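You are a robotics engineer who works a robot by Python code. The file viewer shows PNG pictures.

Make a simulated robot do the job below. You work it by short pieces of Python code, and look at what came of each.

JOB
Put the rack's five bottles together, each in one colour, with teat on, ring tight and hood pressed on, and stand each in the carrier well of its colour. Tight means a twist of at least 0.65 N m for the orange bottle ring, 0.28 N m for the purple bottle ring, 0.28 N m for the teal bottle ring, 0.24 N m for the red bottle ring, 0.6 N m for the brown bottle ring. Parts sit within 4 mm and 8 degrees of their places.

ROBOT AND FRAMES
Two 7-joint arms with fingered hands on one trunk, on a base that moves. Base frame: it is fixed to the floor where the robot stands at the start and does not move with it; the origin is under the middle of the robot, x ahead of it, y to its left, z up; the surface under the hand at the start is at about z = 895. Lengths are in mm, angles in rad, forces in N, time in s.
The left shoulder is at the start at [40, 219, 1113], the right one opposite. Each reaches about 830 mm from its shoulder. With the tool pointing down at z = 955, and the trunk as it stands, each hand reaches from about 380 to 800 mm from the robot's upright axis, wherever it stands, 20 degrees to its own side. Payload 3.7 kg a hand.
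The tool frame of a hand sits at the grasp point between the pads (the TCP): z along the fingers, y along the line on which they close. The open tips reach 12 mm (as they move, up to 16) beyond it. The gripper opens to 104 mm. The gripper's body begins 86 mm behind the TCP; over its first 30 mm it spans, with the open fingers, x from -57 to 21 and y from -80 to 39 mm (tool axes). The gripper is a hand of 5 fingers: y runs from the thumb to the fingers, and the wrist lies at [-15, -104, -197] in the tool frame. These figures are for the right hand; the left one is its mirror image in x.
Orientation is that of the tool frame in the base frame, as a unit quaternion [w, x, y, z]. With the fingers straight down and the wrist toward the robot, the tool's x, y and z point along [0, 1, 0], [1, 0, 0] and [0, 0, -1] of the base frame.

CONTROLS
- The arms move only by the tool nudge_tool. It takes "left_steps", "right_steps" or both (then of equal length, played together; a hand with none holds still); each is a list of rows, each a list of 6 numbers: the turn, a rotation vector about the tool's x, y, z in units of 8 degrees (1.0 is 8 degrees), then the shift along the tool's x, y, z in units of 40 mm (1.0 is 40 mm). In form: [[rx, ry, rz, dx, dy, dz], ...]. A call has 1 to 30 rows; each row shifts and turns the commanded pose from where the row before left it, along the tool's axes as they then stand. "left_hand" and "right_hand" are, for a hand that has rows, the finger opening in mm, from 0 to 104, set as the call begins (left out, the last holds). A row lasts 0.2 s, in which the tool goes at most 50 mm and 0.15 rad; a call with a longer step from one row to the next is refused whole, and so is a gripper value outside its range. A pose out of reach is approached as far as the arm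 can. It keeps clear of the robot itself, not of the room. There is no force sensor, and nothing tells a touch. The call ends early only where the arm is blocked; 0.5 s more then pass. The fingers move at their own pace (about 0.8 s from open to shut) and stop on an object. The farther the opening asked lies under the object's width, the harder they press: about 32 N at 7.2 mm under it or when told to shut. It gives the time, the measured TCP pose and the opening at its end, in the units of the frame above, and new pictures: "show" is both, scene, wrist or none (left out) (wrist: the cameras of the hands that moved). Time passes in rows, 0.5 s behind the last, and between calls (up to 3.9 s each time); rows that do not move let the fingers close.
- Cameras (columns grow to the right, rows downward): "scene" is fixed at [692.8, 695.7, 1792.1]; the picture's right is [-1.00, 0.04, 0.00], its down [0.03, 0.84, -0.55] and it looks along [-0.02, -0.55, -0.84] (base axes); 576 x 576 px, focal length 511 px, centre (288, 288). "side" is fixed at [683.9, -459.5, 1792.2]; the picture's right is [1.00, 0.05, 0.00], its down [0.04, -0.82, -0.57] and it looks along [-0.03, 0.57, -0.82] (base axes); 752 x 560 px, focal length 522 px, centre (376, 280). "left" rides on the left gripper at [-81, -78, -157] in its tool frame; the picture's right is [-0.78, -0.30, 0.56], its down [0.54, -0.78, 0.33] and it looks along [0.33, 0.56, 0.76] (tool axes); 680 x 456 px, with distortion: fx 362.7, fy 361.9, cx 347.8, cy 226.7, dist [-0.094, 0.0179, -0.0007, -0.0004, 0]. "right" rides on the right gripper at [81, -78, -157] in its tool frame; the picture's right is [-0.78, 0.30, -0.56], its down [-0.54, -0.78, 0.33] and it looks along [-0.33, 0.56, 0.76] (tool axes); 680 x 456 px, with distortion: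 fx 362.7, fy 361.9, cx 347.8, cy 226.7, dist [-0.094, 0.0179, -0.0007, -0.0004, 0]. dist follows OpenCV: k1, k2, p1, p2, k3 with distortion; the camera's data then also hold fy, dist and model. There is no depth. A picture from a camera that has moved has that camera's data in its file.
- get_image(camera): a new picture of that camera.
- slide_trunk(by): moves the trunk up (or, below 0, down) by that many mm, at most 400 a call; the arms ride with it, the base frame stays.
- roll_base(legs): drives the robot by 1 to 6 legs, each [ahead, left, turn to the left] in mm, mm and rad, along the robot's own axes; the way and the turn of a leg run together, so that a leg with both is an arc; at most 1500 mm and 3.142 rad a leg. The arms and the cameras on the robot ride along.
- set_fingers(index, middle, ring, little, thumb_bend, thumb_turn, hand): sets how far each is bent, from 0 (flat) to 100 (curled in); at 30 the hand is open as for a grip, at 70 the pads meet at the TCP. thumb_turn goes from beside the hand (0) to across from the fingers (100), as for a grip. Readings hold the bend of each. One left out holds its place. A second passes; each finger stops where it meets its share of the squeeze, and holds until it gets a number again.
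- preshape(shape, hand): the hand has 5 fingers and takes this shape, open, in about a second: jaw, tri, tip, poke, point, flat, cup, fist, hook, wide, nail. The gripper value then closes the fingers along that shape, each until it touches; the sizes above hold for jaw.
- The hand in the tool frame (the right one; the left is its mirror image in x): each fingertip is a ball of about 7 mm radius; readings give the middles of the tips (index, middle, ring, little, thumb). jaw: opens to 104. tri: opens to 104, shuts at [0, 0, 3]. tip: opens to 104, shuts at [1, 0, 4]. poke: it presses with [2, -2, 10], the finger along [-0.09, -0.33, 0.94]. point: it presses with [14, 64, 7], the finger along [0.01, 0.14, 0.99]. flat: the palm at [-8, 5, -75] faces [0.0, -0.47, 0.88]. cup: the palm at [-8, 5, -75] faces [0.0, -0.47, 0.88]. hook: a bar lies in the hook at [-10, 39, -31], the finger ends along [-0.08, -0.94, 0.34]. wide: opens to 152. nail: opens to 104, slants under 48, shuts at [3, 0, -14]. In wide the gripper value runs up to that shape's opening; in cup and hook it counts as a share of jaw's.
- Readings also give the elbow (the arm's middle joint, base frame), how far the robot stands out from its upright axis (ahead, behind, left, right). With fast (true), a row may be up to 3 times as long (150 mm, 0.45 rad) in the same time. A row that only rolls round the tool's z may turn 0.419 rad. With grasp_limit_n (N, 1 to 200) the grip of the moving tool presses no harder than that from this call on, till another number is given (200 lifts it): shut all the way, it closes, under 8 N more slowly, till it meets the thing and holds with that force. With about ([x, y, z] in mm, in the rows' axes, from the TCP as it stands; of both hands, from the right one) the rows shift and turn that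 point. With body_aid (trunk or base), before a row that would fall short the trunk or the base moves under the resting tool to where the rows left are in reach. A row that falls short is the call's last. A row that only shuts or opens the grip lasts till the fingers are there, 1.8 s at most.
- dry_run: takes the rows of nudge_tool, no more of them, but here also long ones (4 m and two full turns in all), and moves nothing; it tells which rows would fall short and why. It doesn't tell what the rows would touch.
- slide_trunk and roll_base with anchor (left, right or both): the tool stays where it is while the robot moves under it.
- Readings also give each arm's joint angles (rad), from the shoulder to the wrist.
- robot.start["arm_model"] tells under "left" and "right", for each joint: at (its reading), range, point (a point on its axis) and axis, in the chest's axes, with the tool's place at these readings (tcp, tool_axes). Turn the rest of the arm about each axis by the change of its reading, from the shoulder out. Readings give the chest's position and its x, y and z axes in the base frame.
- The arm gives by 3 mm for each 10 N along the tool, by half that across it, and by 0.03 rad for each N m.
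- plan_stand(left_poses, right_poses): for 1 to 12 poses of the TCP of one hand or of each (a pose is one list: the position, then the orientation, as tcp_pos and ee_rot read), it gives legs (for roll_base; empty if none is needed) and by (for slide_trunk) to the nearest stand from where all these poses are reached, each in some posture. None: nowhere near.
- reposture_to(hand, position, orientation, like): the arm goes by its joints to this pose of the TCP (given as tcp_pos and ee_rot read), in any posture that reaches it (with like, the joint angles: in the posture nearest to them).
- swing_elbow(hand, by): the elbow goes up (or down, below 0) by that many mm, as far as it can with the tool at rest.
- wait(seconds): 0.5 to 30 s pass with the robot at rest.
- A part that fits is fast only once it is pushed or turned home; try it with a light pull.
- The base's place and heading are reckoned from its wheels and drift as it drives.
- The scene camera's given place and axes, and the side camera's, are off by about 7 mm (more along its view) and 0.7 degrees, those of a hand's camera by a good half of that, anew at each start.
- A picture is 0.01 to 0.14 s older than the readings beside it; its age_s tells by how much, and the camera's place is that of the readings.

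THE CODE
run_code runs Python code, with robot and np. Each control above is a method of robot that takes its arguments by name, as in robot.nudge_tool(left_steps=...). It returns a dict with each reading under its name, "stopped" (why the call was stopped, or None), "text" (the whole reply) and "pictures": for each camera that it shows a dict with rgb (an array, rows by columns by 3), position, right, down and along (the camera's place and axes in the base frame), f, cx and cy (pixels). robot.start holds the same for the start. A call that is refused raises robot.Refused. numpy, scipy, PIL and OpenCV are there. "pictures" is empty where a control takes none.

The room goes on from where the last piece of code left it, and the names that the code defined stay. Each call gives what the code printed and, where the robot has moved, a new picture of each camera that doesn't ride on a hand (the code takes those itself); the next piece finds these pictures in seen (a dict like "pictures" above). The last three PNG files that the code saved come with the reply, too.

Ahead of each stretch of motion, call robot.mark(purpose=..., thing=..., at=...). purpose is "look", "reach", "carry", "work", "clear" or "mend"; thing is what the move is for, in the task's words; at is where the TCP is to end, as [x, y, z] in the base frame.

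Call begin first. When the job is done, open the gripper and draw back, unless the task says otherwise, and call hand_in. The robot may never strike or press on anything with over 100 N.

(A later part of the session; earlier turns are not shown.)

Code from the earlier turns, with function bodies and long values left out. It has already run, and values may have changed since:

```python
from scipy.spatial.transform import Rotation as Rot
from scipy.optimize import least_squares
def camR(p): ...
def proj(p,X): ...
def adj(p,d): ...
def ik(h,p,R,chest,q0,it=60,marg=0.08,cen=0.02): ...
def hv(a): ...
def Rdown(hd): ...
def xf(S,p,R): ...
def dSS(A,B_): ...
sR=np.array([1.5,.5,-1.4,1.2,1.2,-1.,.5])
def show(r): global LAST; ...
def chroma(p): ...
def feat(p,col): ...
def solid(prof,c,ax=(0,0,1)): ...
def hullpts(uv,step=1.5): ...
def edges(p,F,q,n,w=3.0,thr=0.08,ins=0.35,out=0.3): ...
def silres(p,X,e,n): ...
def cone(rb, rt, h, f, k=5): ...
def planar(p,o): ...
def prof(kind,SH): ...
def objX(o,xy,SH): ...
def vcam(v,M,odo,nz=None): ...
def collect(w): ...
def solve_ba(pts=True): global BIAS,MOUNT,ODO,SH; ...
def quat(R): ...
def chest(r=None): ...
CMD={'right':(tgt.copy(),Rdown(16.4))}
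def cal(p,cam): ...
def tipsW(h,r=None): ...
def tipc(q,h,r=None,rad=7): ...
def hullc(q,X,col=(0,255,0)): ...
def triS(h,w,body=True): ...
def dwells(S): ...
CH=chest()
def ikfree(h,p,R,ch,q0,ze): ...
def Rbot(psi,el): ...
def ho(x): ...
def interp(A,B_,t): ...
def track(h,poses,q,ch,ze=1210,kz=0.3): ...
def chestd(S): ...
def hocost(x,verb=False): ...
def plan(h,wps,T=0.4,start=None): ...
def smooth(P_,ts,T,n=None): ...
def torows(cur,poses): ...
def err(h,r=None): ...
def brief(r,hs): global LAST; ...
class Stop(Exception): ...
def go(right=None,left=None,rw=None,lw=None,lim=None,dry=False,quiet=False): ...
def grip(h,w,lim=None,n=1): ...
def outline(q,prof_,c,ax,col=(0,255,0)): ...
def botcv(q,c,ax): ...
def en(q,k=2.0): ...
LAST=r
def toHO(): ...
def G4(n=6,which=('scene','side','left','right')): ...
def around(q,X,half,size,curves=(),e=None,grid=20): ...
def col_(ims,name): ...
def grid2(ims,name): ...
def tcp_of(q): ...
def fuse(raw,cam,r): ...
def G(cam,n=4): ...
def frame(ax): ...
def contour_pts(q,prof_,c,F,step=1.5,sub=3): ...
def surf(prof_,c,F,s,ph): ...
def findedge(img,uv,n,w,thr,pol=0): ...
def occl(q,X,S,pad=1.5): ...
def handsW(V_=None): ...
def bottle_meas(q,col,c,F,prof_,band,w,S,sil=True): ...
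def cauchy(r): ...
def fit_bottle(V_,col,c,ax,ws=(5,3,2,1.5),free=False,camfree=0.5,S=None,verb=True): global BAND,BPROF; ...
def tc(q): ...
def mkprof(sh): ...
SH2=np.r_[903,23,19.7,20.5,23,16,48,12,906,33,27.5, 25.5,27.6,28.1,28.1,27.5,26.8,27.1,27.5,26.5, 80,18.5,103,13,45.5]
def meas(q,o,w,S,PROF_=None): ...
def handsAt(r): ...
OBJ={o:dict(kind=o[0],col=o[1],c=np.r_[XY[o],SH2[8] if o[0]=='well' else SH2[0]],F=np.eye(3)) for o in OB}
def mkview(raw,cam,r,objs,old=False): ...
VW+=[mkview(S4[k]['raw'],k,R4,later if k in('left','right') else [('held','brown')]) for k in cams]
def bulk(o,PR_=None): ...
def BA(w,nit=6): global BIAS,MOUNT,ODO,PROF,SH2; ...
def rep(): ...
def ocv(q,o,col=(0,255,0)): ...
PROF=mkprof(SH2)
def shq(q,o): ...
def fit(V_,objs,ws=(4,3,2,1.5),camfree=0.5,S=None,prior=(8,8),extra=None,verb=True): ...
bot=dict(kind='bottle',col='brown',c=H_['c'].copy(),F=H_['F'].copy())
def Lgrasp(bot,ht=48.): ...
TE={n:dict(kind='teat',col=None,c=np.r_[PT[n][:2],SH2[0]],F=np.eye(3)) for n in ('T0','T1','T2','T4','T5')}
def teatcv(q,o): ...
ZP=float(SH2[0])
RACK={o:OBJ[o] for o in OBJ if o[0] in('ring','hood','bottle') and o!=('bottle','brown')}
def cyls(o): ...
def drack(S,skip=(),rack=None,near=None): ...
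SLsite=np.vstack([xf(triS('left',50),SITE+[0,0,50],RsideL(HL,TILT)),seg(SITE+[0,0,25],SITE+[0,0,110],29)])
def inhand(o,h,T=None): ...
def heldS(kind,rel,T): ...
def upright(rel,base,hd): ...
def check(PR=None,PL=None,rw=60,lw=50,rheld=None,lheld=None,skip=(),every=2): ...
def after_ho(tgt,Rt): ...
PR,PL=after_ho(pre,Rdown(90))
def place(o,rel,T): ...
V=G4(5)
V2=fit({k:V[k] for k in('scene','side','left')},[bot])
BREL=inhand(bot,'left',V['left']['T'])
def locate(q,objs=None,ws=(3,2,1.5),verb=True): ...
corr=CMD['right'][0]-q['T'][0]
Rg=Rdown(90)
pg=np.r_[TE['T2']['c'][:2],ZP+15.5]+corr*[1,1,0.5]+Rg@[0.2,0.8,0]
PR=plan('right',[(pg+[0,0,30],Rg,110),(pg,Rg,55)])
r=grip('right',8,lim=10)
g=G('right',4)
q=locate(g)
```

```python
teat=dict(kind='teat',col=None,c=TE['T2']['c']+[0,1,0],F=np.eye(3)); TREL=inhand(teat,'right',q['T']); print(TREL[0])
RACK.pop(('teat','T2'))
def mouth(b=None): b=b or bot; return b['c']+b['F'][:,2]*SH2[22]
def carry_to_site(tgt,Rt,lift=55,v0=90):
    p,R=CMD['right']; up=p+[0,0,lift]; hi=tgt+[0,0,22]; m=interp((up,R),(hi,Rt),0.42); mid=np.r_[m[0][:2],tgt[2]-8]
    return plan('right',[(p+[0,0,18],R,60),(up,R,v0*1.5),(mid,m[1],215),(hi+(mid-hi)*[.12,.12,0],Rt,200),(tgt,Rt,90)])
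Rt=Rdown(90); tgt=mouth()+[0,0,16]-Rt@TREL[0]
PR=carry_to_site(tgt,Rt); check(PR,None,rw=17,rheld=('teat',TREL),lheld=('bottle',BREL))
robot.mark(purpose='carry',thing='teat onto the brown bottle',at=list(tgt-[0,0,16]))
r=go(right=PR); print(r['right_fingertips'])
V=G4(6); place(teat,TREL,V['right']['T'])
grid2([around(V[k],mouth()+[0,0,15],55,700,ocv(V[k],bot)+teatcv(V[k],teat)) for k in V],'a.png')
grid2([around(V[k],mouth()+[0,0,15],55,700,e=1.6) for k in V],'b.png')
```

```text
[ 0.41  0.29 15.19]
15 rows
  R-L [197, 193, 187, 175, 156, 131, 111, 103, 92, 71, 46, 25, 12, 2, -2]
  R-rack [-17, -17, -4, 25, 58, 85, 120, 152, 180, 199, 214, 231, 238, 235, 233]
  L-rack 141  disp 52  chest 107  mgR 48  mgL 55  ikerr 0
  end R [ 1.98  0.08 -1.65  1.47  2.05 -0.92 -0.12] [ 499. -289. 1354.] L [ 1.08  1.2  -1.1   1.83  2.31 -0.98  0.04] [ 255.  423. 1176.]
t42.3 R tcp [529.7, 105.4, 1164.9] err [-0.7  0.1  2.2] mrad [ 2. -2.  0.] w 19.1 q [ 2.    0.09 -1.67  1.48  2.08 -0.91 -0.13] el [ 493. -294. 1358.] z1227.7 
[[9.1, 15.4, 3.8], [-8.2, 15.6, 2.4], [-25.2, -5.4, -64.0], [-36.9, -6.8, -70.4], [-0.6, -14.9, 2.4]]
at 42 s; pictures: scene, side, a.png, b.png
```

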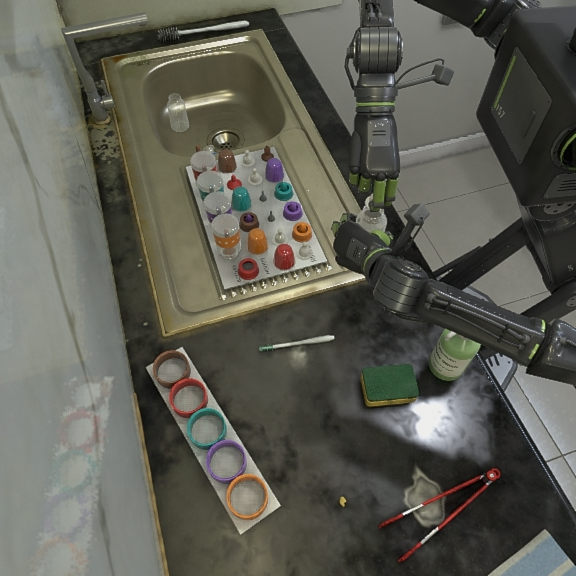

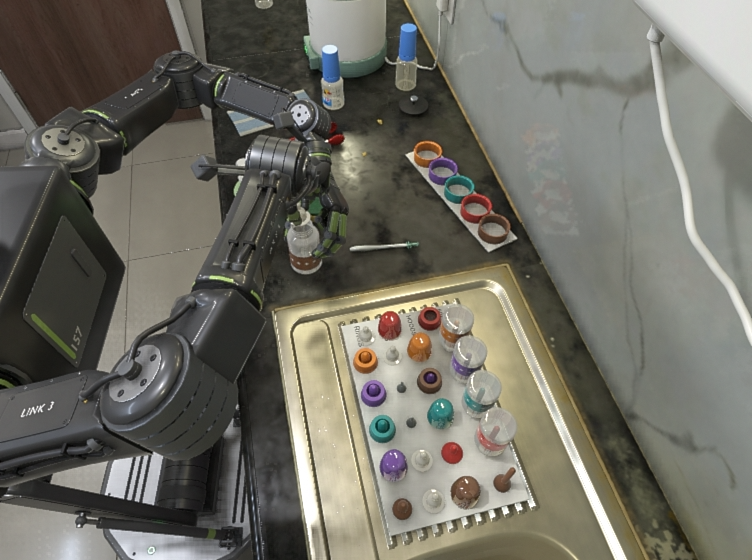

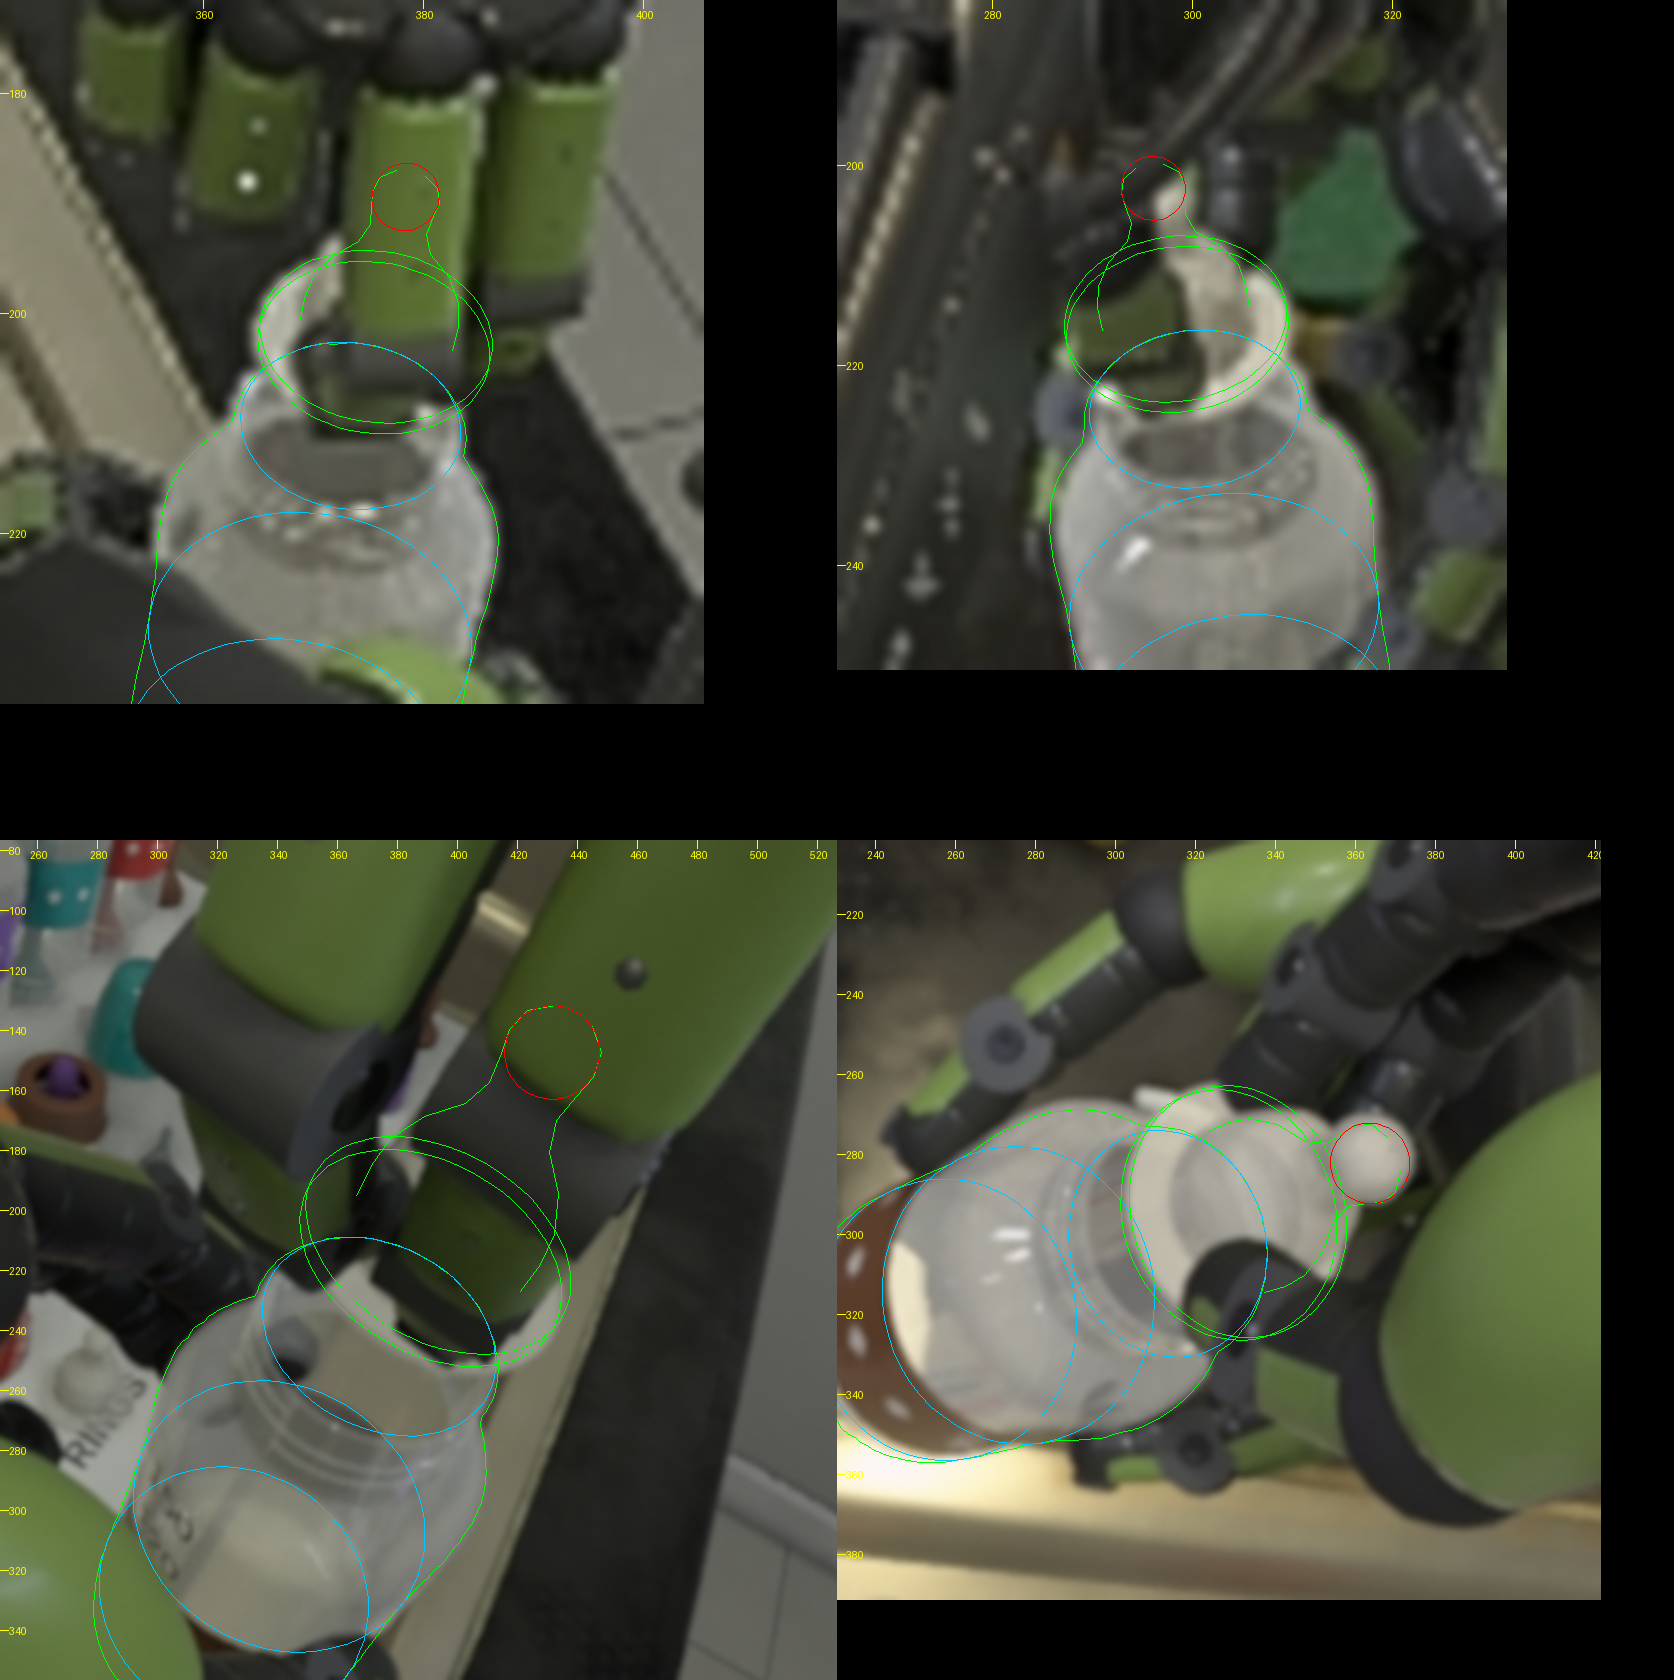

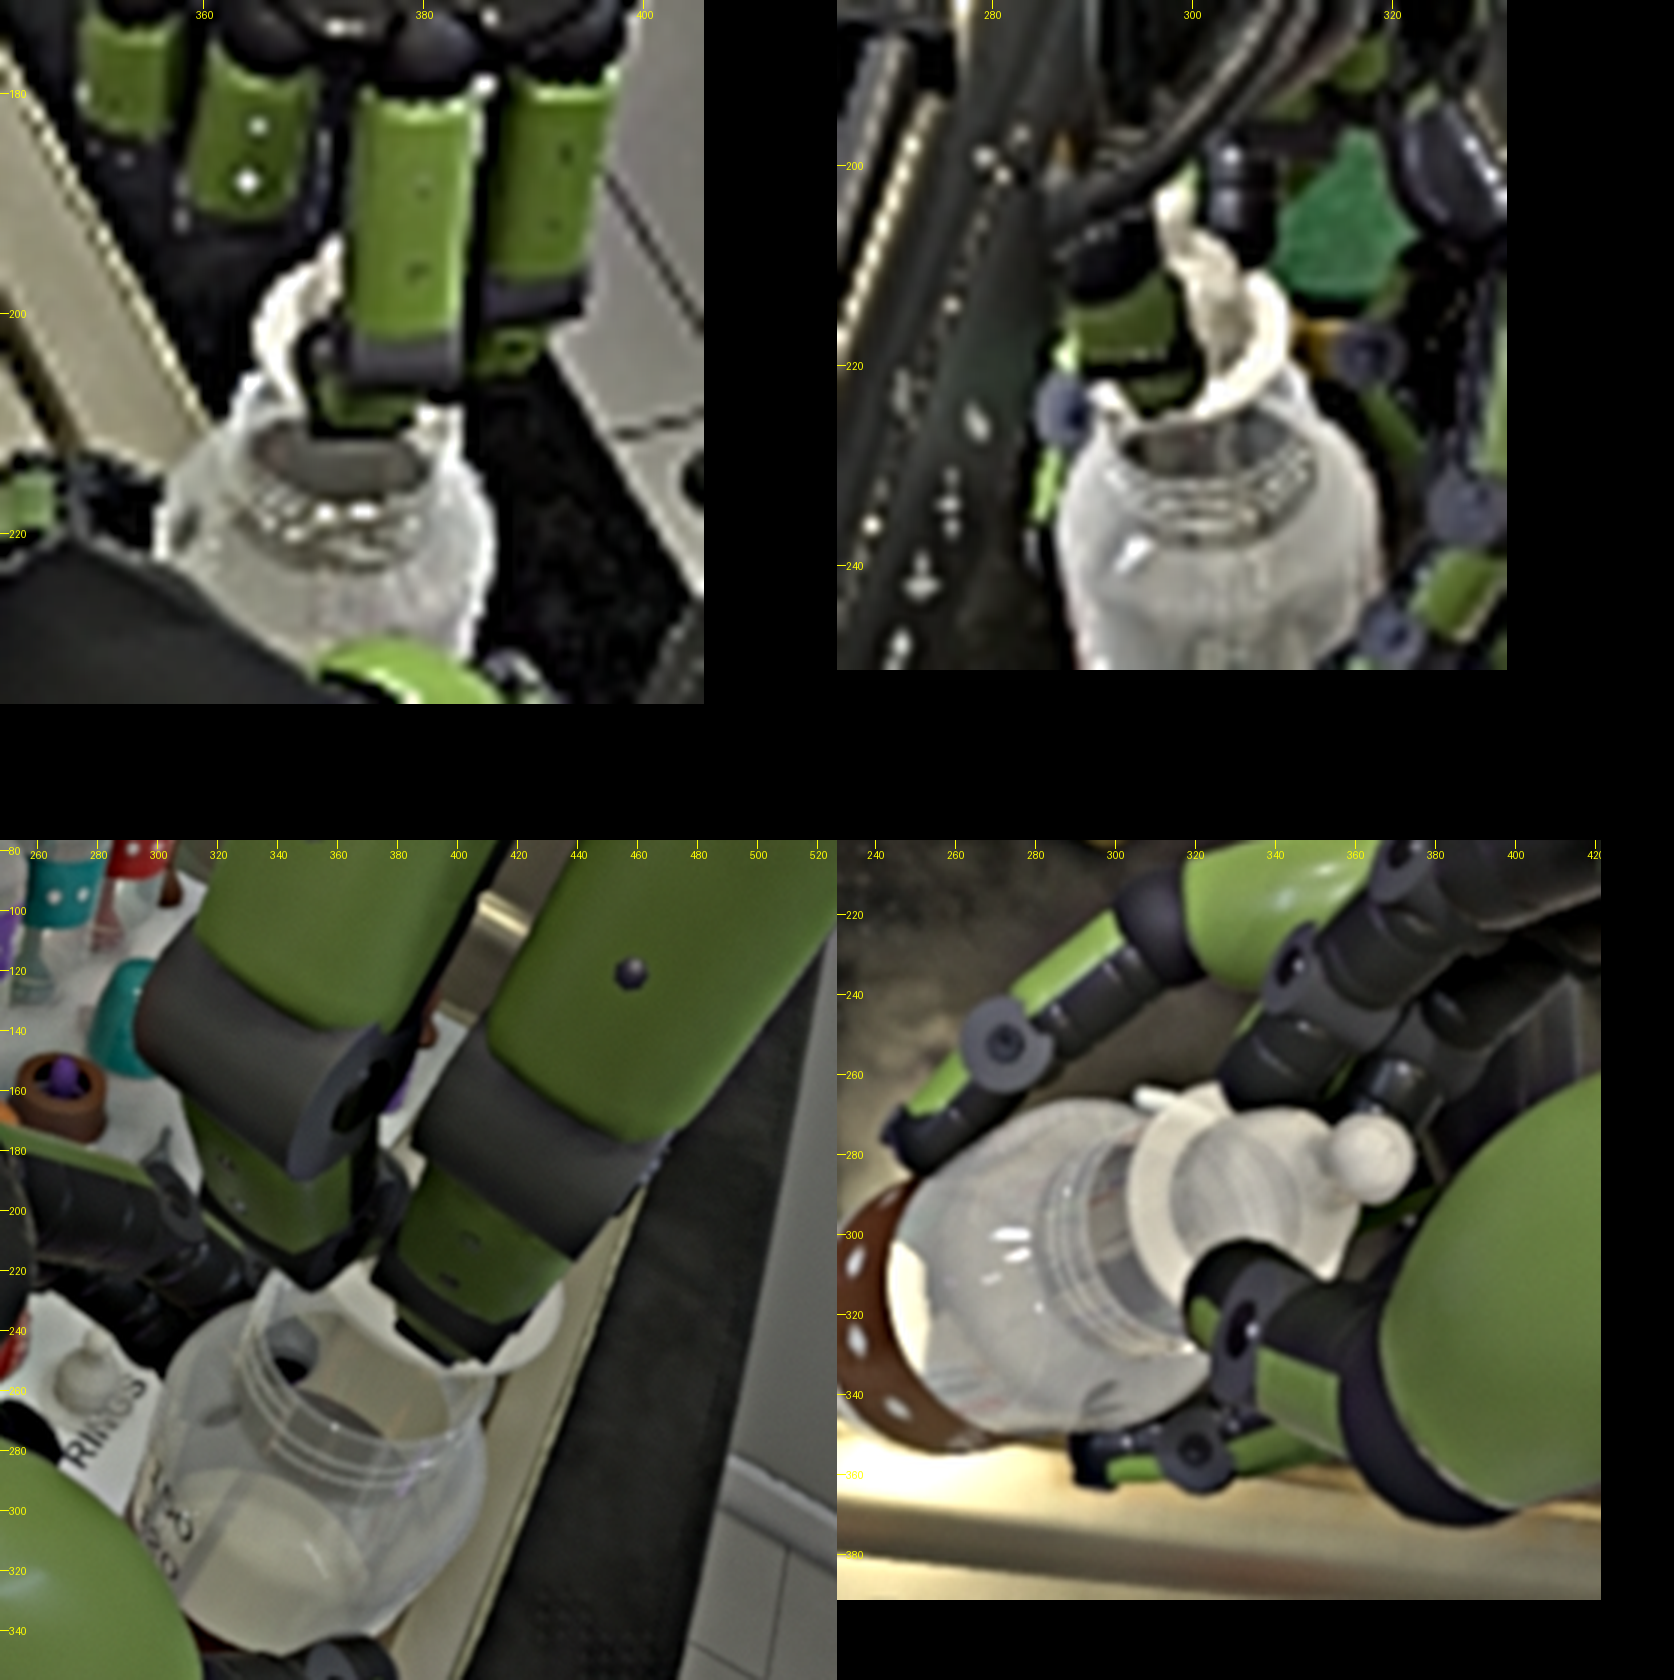

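```python
teat['prior']=(1.5,2); bot['prior']=(2,1.5)
V2=fit(V,[bot,teat],ws=(3,2,1.5),camfree=.7)
d=mouth()-teat['c']; print('teat->mouth',d)
grid2([around(V2[k],mouth()+[0,0,15],45,700,ocv(V2[k],bot)+teatcv(V2[k],teat)) for k in V],'a.png')
```

```text
bottle brown c [ 528.3  104.  1030.7] axis [0.02 0.02 1.  ] moved [-0.   0.2  0.4 -0.8 -0. ] sd [0.4 0.3 0.4 0.1 0.1] n {'scene': 23, 'side': 109, 'left': 117, 'right': 238}
teat None c [ 529.4  106.2 1151. ] axis [-0.05 -0.03  1.  ] moved [-0.7 -0.7  0.5  1.6 -2.8] sd [0.4 0.4 0.3 0.5 0.6] n {'scene': 13, 'side': 23, 'left': 59, 'right': 56}
  cost/n 0.082 cam off {'scene': [0.4, -0.0], 'side': [-0.9, -1.2], 'left': [-0.1, -0.9], 'right': [-0.9, 1.2]}
teat->mouth [  0.87   0.21 -19.03]
at 42 s; pictures: a.png
```

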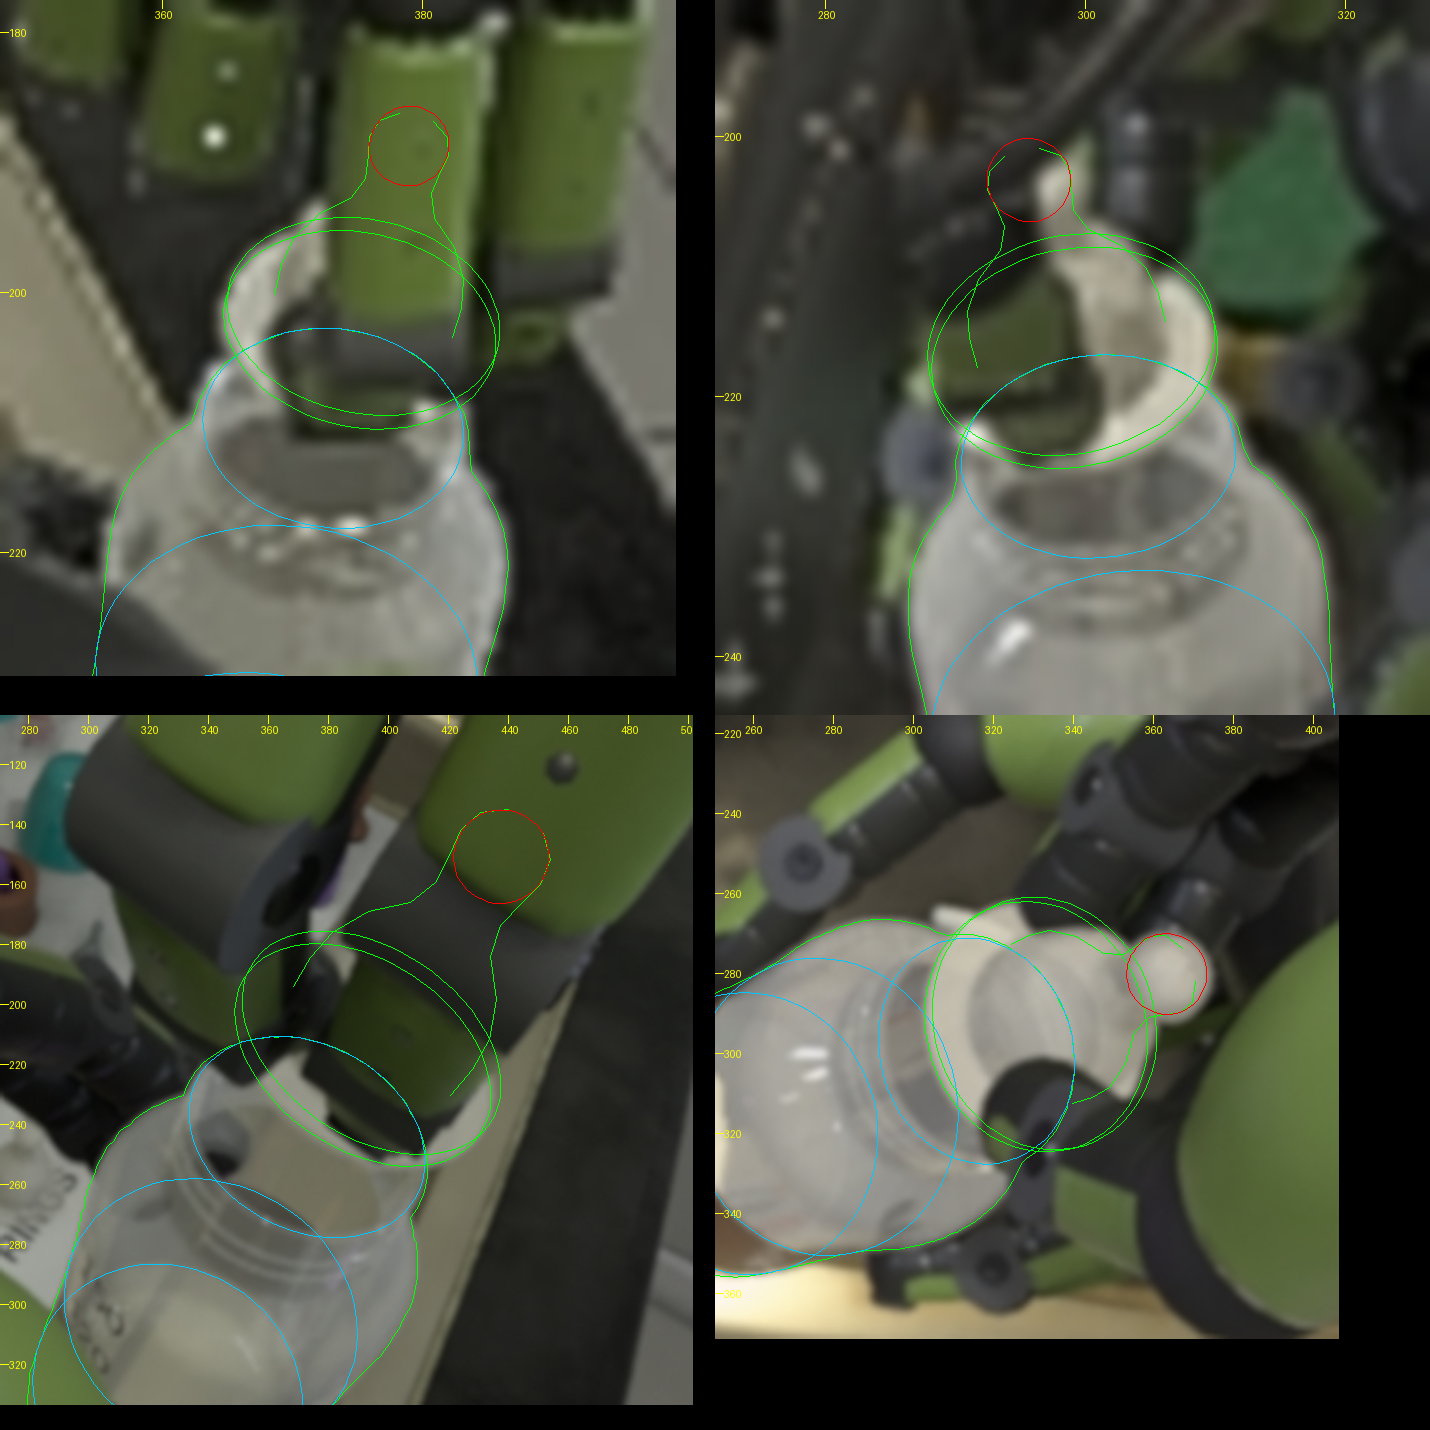

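```python
def rot_about(T,c,dR): return (c+dR@(T[0]-c),dR@T[1])
def align(a,b):
    k=np.cross(a,b); n=np.linalg.norm(k); return Rot.from_rotvec(k/max(n,1e-12)*np.arctan2(n,a@b)).as_matrix()
Zv=np.array([0,0,1.])
BREL=inhand(bot,'left',V['left']['T'])
Ln=rot_about(CMD['left'],mouth(),align(bot['F'][:,2],Zv))
Rn_=(CMD['right'][0]+[0.5,0.3,-18.5],CMD['right'][1])
PR=plan('right',[(Rn_[0]+[0,0,6],Rn_[1],35),(Rn_[0],Rn_[1],15)]); PL=plan('left',[(Ln[0],Ln[1],10,.08)])
Vb=V
r=go(PR,PL); print(r['right_fingertips'])
V=G4(6); place(bot,BREL,V['left']['T']); place(teat,TREL,V['right']['T']); teat['prior']=(1.5,1)
V2=fit(V,[bot,teat],ws=(3,2,1.5),camfree=.7); print('teat->mouth',mouth()-teat['c'])
grid2([around(V2[k],mouth()+[0,0,5],45,700,ocv(V2[k],bot)+teatcv(V2[k],teat)) for k in V],'a.png')
grid2([around(V2[k],mouth()+[0,0,5],40,700,e=1.5) for k in V],'b.png')
```

```text
t43.9 R tcp [531.2, 105.6, 1145.7] err [0.3 0.  1.5] mrad [ 2. -2. -2.] w 18.9 q [ 1.98  0.09 -1.69  1.5   2.05 -0.88 -0.11] el [ 496. -294. 1352.] z1227.7 
t43.9 L tcp [532.3, 107.8, 1079.3] err [ 0.9  0.3 -0.8] mrad [-3.  5.  1.] w 42.0 q [ 1.12  1.2  -1.13  1.85  2.3  -0.97  0.04] el [ 255.  423. 1177.] z1227.7 
[[9.1, 15.4, 3.8], [-8.2, 15.6, 2.4], [-25.2, -5.4, -64.0], [-36.9, -6.8, -70.4], [-1.0, -14.7, 2.7]]
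bottle brown c [ 531.6  105.5 1029.4] axis [-0.01  0.    1.  ] moved [-0.4  0.1 -0.4  0.5 -0.5] sd [0.4 0.3 0.4 0.2 0.1] n {'scene': 22, 'side': 103, 'left': 94, 'right': 215}
teat None c [ 531.1  106.5 1131.7] axis [-0.03 -0.01  1.  ] moved [ 0.3  0.3  1.   0.4 -1.5] sd [0.4 0.4 0.4 0.5 0.5] n {'scene': 10, 'side': 21, 'left': 40, 'right': 56}
  cost/n 0.078 cam off {'scene': [0.3, 0.4], 'side': [-0.6, -0.7], 'left': [0.1, -0.6], 'right': [-0.4, 0.5]}
teat->mouth [-0.59 -0.84 -1.07]
at 44 s; pictures: scene, side, a.png, b.png
```

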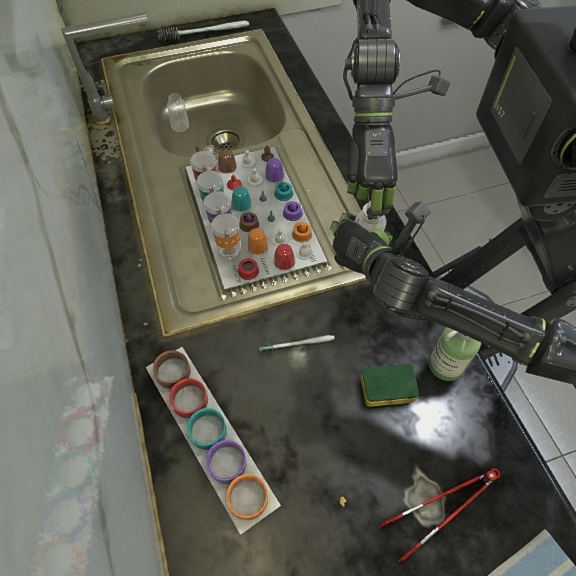

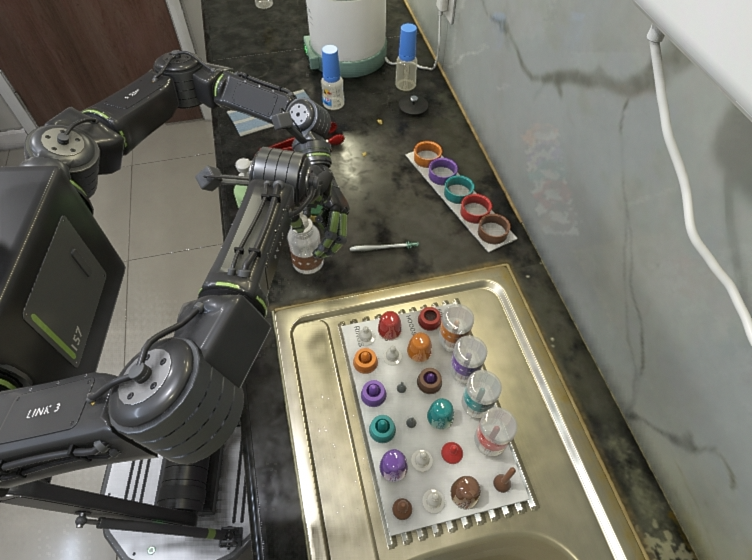

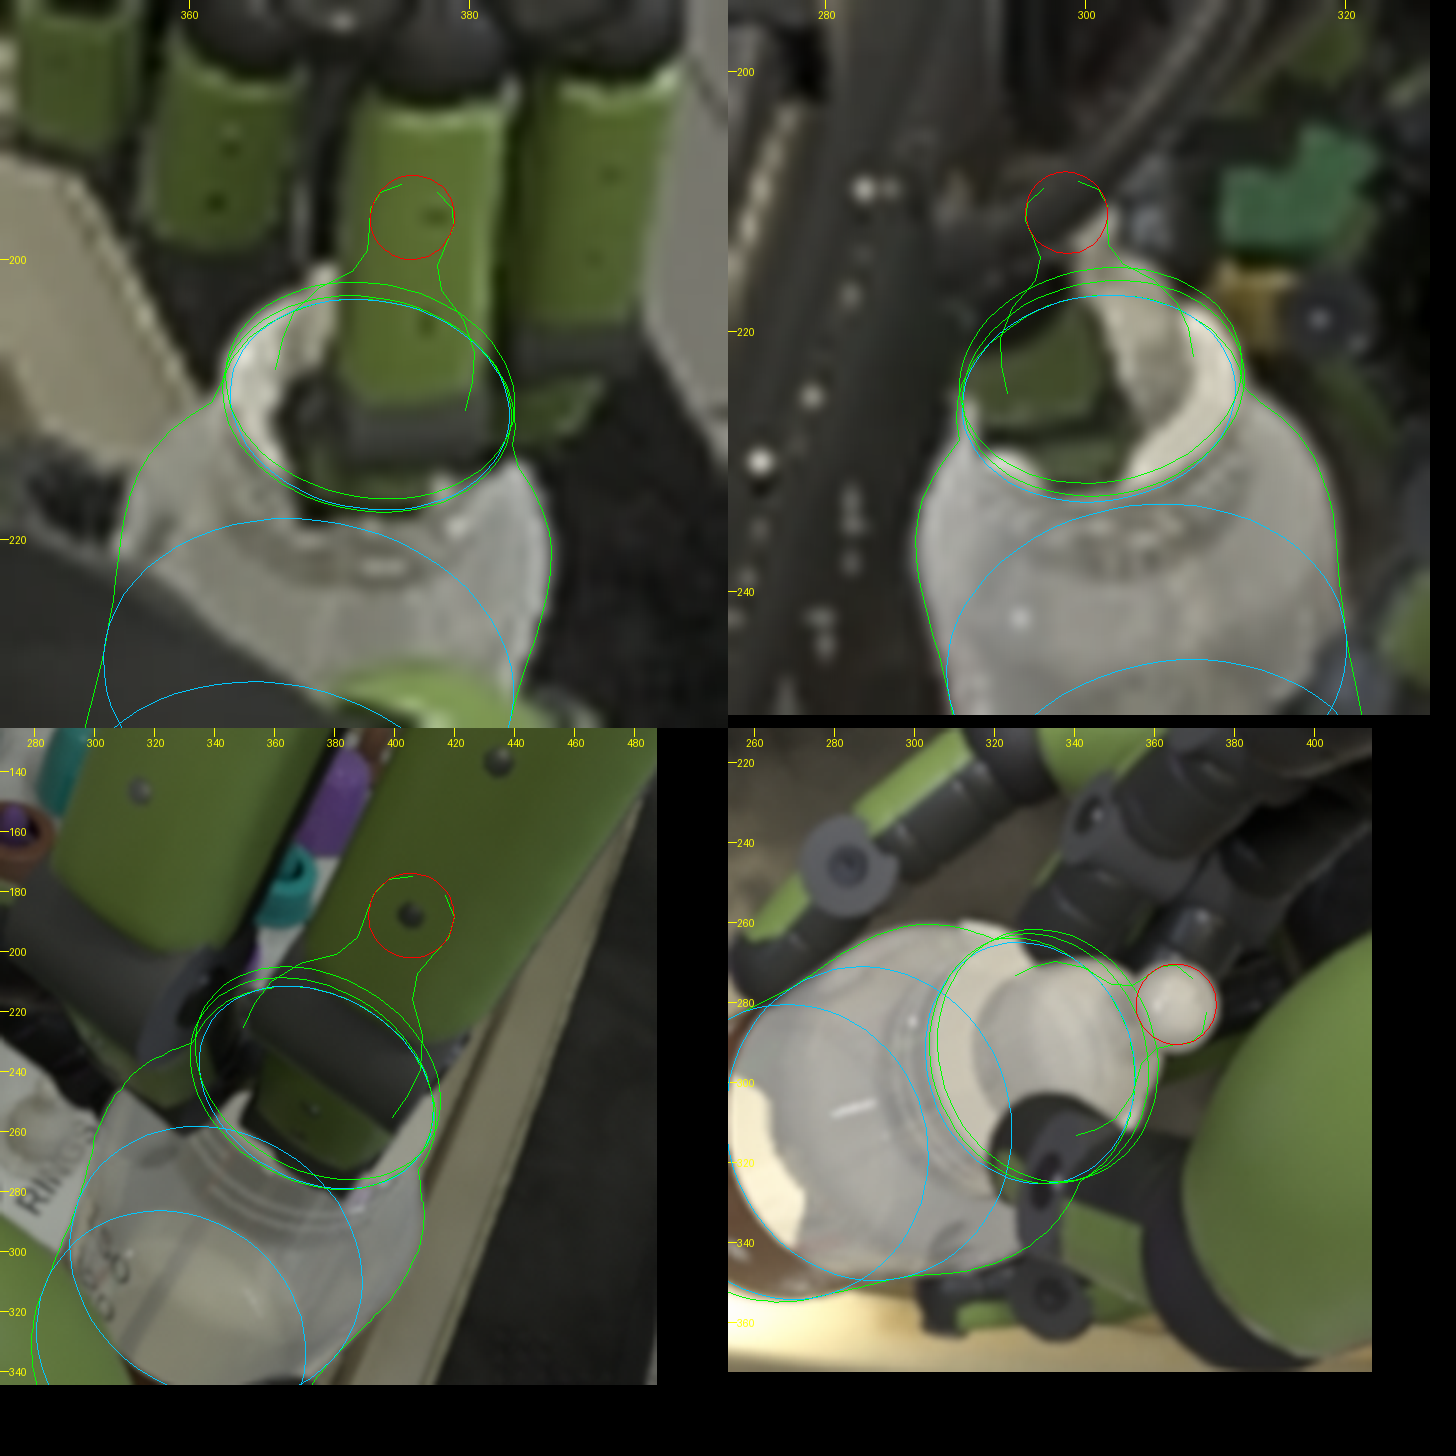

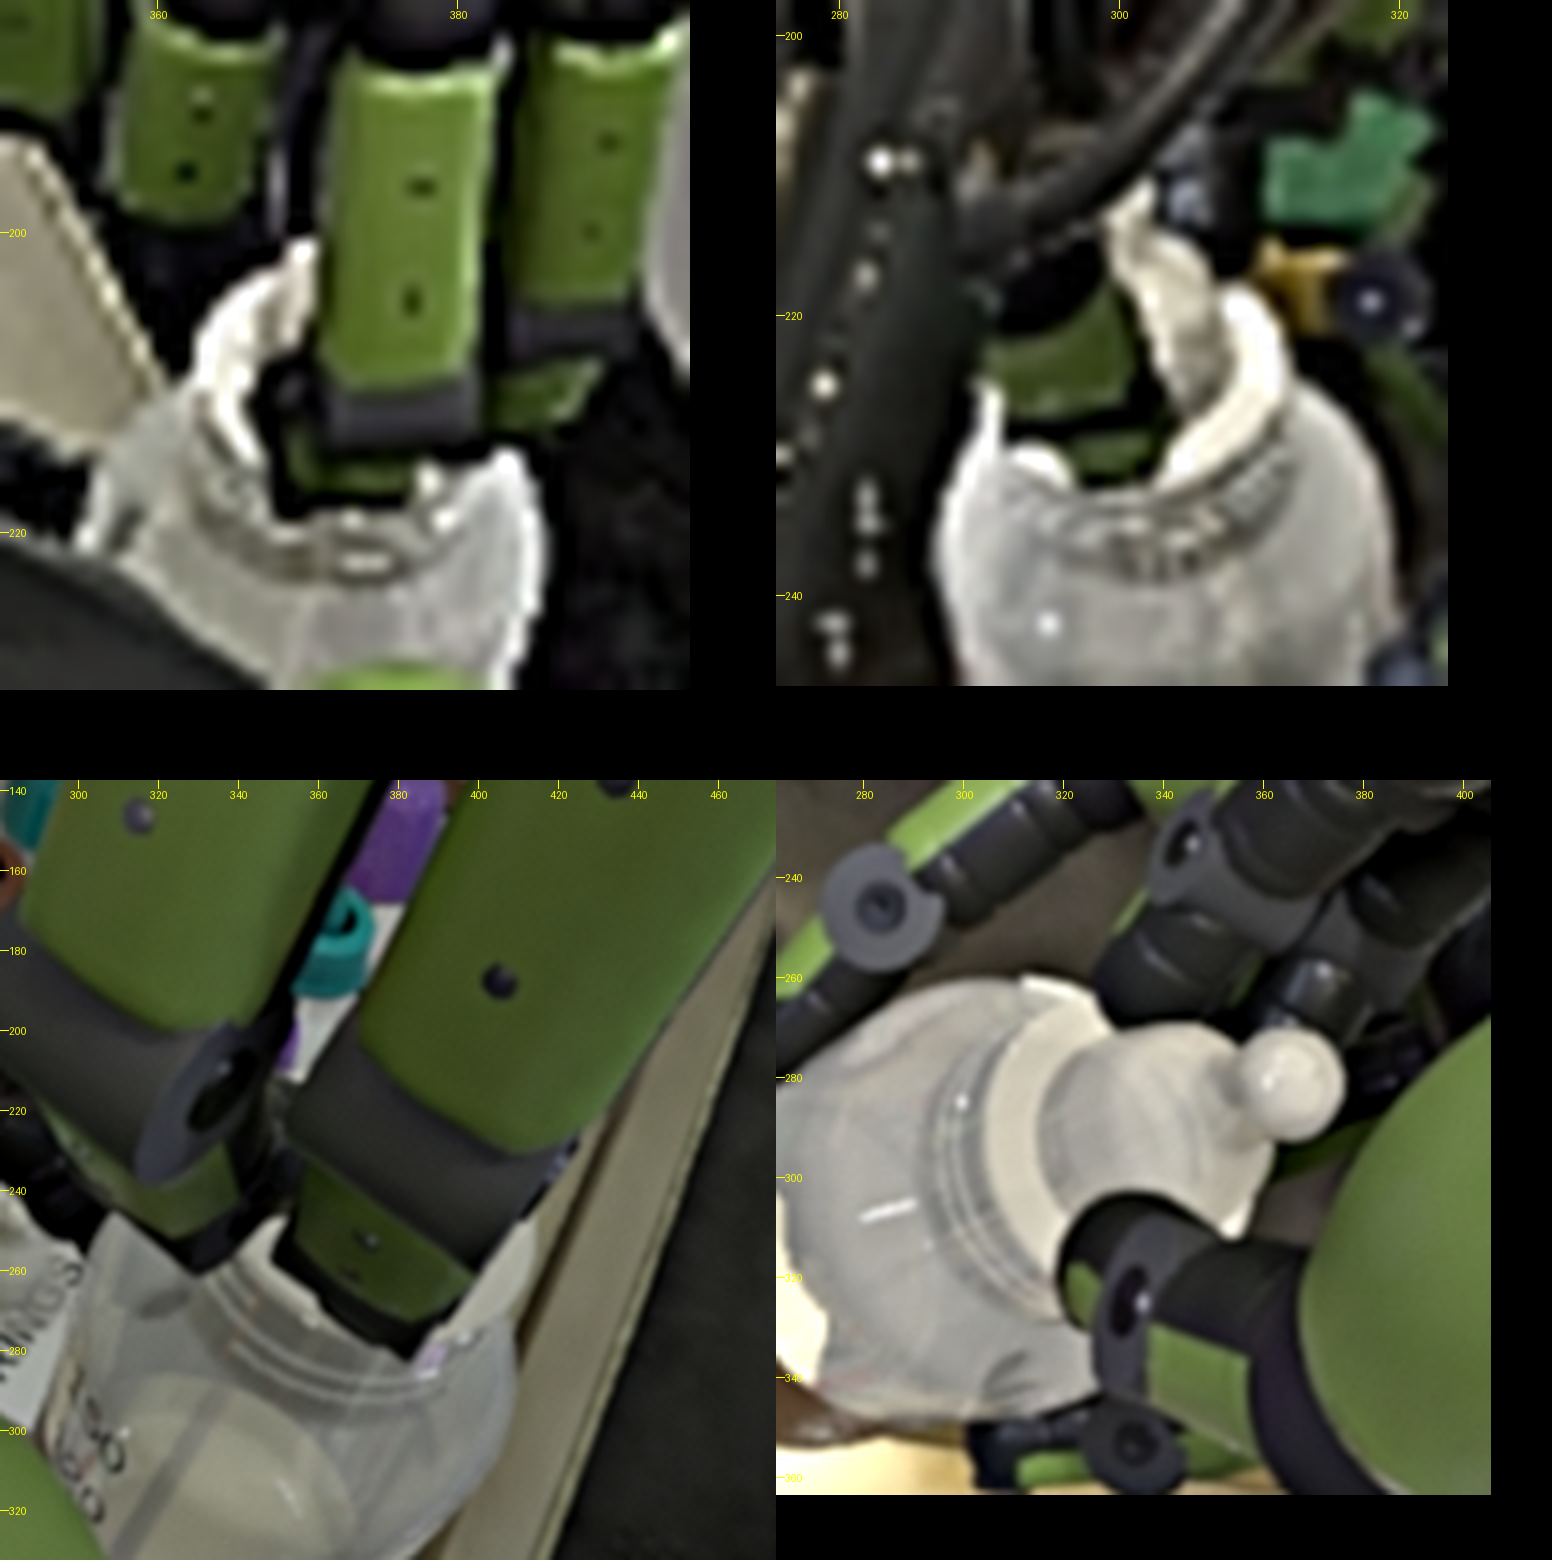

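```python
def Rlean(hd,ly,lx=0): return Rdown(hd)@Rot.from_euler('yx',[ly,lx],degrees=True).as_matrix()
def search(o,w,hz,hds,lys,rack=None,lxs=(0,),top=8):
    ob=RACK[o]; res=[]
    for hd in hds:
        for ly in lys:
            for lx in lxs:
                R=Rlean(hd,ly,lx); p=np.r_[ob['c'][:2],ZP+hz]-R@[0,-0.6,4]; S=xf(triS('right',w),p,R)
                d,wh=min([drack(S+[0,0,dz,0],[o],rack=rack,near=ob['c']) for dz in(0,25)],key=lambda a:a[0]); dl=dSS(S,SLsite)
                res.append((d,hd,ly,lx,wh,dl,p,R))
    res.sort(key=lambda a:-a[0]); k=0
    for d,hd,ly,lx,wh,dl,p,R in res:
        q,e,_,_=ik('right',p,R,CH,sR,marg=.12)
        if e<1: print(f'  d {d:.1f} hd {hd} lean {ly},{lx} by {wh} L {dl:.0f} q {q}'); k+=1
        if k>=top: break
search(('ring','brown'),49,12,range(-60,121,5),range(-30,31,10),top=14)
print('small lean'); search(('ring','brown'),49,12,range(-60,121,5),(-10,-5,0,5,10),top=8)
```

```text
d 5.0 hd -30 lean 10,0 by ('hood', 'teal') L 113 q [ 1.14  0.13 -1.26  1.2   0.43 -1.51  1.67]
  d 2.6 hd -25 lean 10,0 by ('bottle', 'purple') L 116 q [ 1.14  0.16 -1.26  1.24  0.45 -1.46  1.6 ]
  d 2.3 hd -40 lean 0,0 by ('hood', 'teal') L 87 q [ 1.29 -0.06 -1.44  0.87  0.63 -1.61  1.73]
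  d 1.7 hd -35 lean 0,0 by ('bottle', 'purple') L 91 q [ 1.28 -0.02 -1.42  0.94  0.6  -1.58  1.67]
  d 1.3 hd -35 lean 10,0 by ('hood', 'teal') L 105 q [ 1.15  0.09 -1.26  1.17  0.42 -1.56  1.74]
  d 0.4 hd -30 lean 20,0 by ('hood', 'teal') L 125 q [ 1.02  0.2  -1.13  1.36  0.3  -1.43  1.72]
  d 0.4 hd 60 lean -20,0 by ('bottle', 'purple') L 132 q [ 1.31  0.34 -1.54  1.31  0.94 -0.83  0.09]
  d 0.1 hd -20 lean 10,0 by ('bottle', 'purple') L 113 q [ 1.13  0.19 -1.25  1.26  0.46 -1.41  1.52]
  d -0.2 hd -30 lean 0,0 by ('bottle', 'purple') L 97 q [ 1.26  0.02 -1.39  1.    0.57 -1.56  1.6 ]
  d -0.6 hd 120 lean -30,0 by ('hood', 'orange') L 210 q [ 1.14  0.3  -1.11  0.95  1.71 -1.08 -1.79]
  d -0.8 hd 55 lean -20,0 by ('bottle', 'purple') L 118 q [ 1.32  0.33 -1.55  1.32  0.87 -0.87  0.23]
  d -0.8 hd -45 lean 0,0 by ('hood', 'teal') L 85 q [ 1.3  -0.1  -1.43  0.8   0.63 -1.63  1.78]
  d -0.9 hd 65 lean -20,0 by ('bottle', 'purple') L 145 q [ 1.31  0.36 -1.53  1.3   1.03 -0.79 -0.06]
  d -1.3 hd -25 lean 20,0 by ('hood', 'teal') L 126 q [ 1.02  0.24 -1.15  1.37  0.35 -1.37  1.66]
small lean
  d 5.0 hd -30 lean 10,0 by ('hood', 'teal') L 113 q [ 1.14  0.13 -1.26  1.2   0.43 -1.51  1.67]
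  d 3.8 hd -35 lean 5,0 by ('hood', 'teal') L 99 q [ 1.21  0.04 -1.33  1.06  0.5  -1.58  1.71]
  d 2.8 hd -30 lean 5,0 by ('bottle', 'purple') L 106 q [ 1.2   0.08 -1.31  1.11  0.49 -1.54  1.64]
  d 2.6 hd -25 lean 10,0 by ('bottle', 'purple') L 116 q [ 1.14  0.16 -1.26  1.24  0.45 -1.46  1.6 ]
  d 2.3 hd -40 lean 0,0 by ('hood', 'teal') L 87 q [ 1.29 -0.06 -1.44  0.87  0.63 -1.61  1.73]
  d 1.7 hd -35 lean 0,0 by ('bottle', 'purple') L 91 q [ 1.28 -0.02 -1.42  0.94  0.6  -1.58  1.67]
  d 1.3 hd -35 lean 10,0 by ('hood', 'teal') L 105 q [ 1.15  0.09 -1.26  1.17  0.42 -1.56  1.74]
  d 0.4 hd -40 lean 5,0 by ('hood', 'teal') L 92 q [ 1.23  0.01 -1.35  1.01  0.51 -1.61  1.78]
at 44 s; pictures: none, as the robot has not moved
```

```python
robot.mark(purpose='work',thing='teat on the brown bottle',at=list(CMD['right'][0]+[0,0,-1.5]))
r=go(right=plan('right',[(CMD['right'][0]+[-.3,-.5,-1.5],None,8)],T=0.2))
robot.mark(purpose='clear',thing='teat on the brown bottle',at=list(CMD['right'][0]+[0,0,45]))
r=grip('right',34)
V=G4(4); place(bot,BREL,V['left']['T']); teat['c']=mouth(); teat['F']=bot['F'].copy(); teat['prior']=(2,2)
V2=fit(V,[bot,teat],ws=(3,2,1.5),camfree=.7); print('teat->mouth',mouth()-teat['c'])
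grid2([around(V2[k],mouth()+[0,0,5],40,700,ocv(V2[k],bot)[:1]+teatcv(V2[k],teat)) for k in V],'a.png')
def grasp_pose(o,hz,R): return np.r_[RACK[o]['c'][:2],ZP+hz]-R@[0,-0.6,4],R
Gp=grasp_pose(('ring','brown'),12,Rlean(-31,9))
def site_to_rack(pre,rise=42):
    p,R=CMD['right']; up=(p+[0,0,rise],R); m=interp(up,pre,0.55)
    return plan('right',[(up[0],R,100),(np.r_[m[0][:2],up[0][2]-10],m[1],210),(pre[0]+[0,0,45],pre[1],210),(pre[0],pre[1],120)])
PR=site_to_rack((Gp[0]+[0,0,62],Gp[1])); check(PR,None,rw=49,lheld=('full',BREL))
```

```text
t44.8 R tcp [530.6, 105.0, 1144.4] err [-0.  -0.1  1.7] mrad [ 4. -2.  0.] w 18.9 q [ 1.97  0.09 -1.69  1.51  2.04 -0.87 -0.11] el [ 499. -296. 1349.] z1227.7 
t46.1 R tcp [530.2, 104.4, 1143.9] err [-0.4 -0.7  1.2] mrad [ 2. -2.  0.] w 36.5 q [ 1.97  0.09 -1.69  1.51  2.04 -0.87 -0.11] el [ 502. -292. 1350.] z1227.7 
   tips [9.0, 24.3, 3.3] [-9.6, 26.5, 4.0] [-1.0, -24.9, 2.9] [57.0, 56.0, 97.0, 98.0, 56.0, 100.0]
bottle brown c [ 531.3  104.4 1031.2] axis [-0.    0.01  1.  ] moved [-0.2  0.3 -0.4 -0.4 -0.2] sd [0.4 0.4 0.4 0.2 0.1] n {'scene': 19, 'side': 103, 'left': 78, 'right': 224}
teat None c [ 531.6  105.8 1134. ] axis [0.03 0.01 1.  ] moved [ 0.7  0.6  1.1 -0.7  1.4] sd [0.5 0.5 0.6 0.8 0.6] n {'scene': 7, 'side': 16, 'left': 17, 'right': 65}
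  cost/n 0.08 cam off {'scene': [0.4, 0.5], 'side': [-1.0, -0.7], 'left': [-0.2, -0.5], 'right': [-0.4, 0.9]}
teat->mouth [-0.37  0.14 -1.51]
22 rows
  R-L [4, 6, 9, 10, 14, 26, 44, 62, 80, 93, 106, 118, 121, 126, 129, 128, 135, 140, 137, 133, 130, 129]
  R-rack [226, 238, 250, 252, 246, 238, 229, 221, 209, 196, 185, 171, 150, 127, 107, 84, 61, 38, 17, 6, 5, 5]
  L-rack 141  disp 55  chest 104  mgR 5  mgL 57  ikerr 2
  end R [ 1.99 -0.11 -2.52  1.25  1.62 -0.89  2.06] [ 495. -233. 1340.] L [ 1.12  1.2  -1.13  1.84  2.29 -0.97  0.05] [ 256.  425. 1178.]
at 46 s; pictures: scene, side, a.png
```

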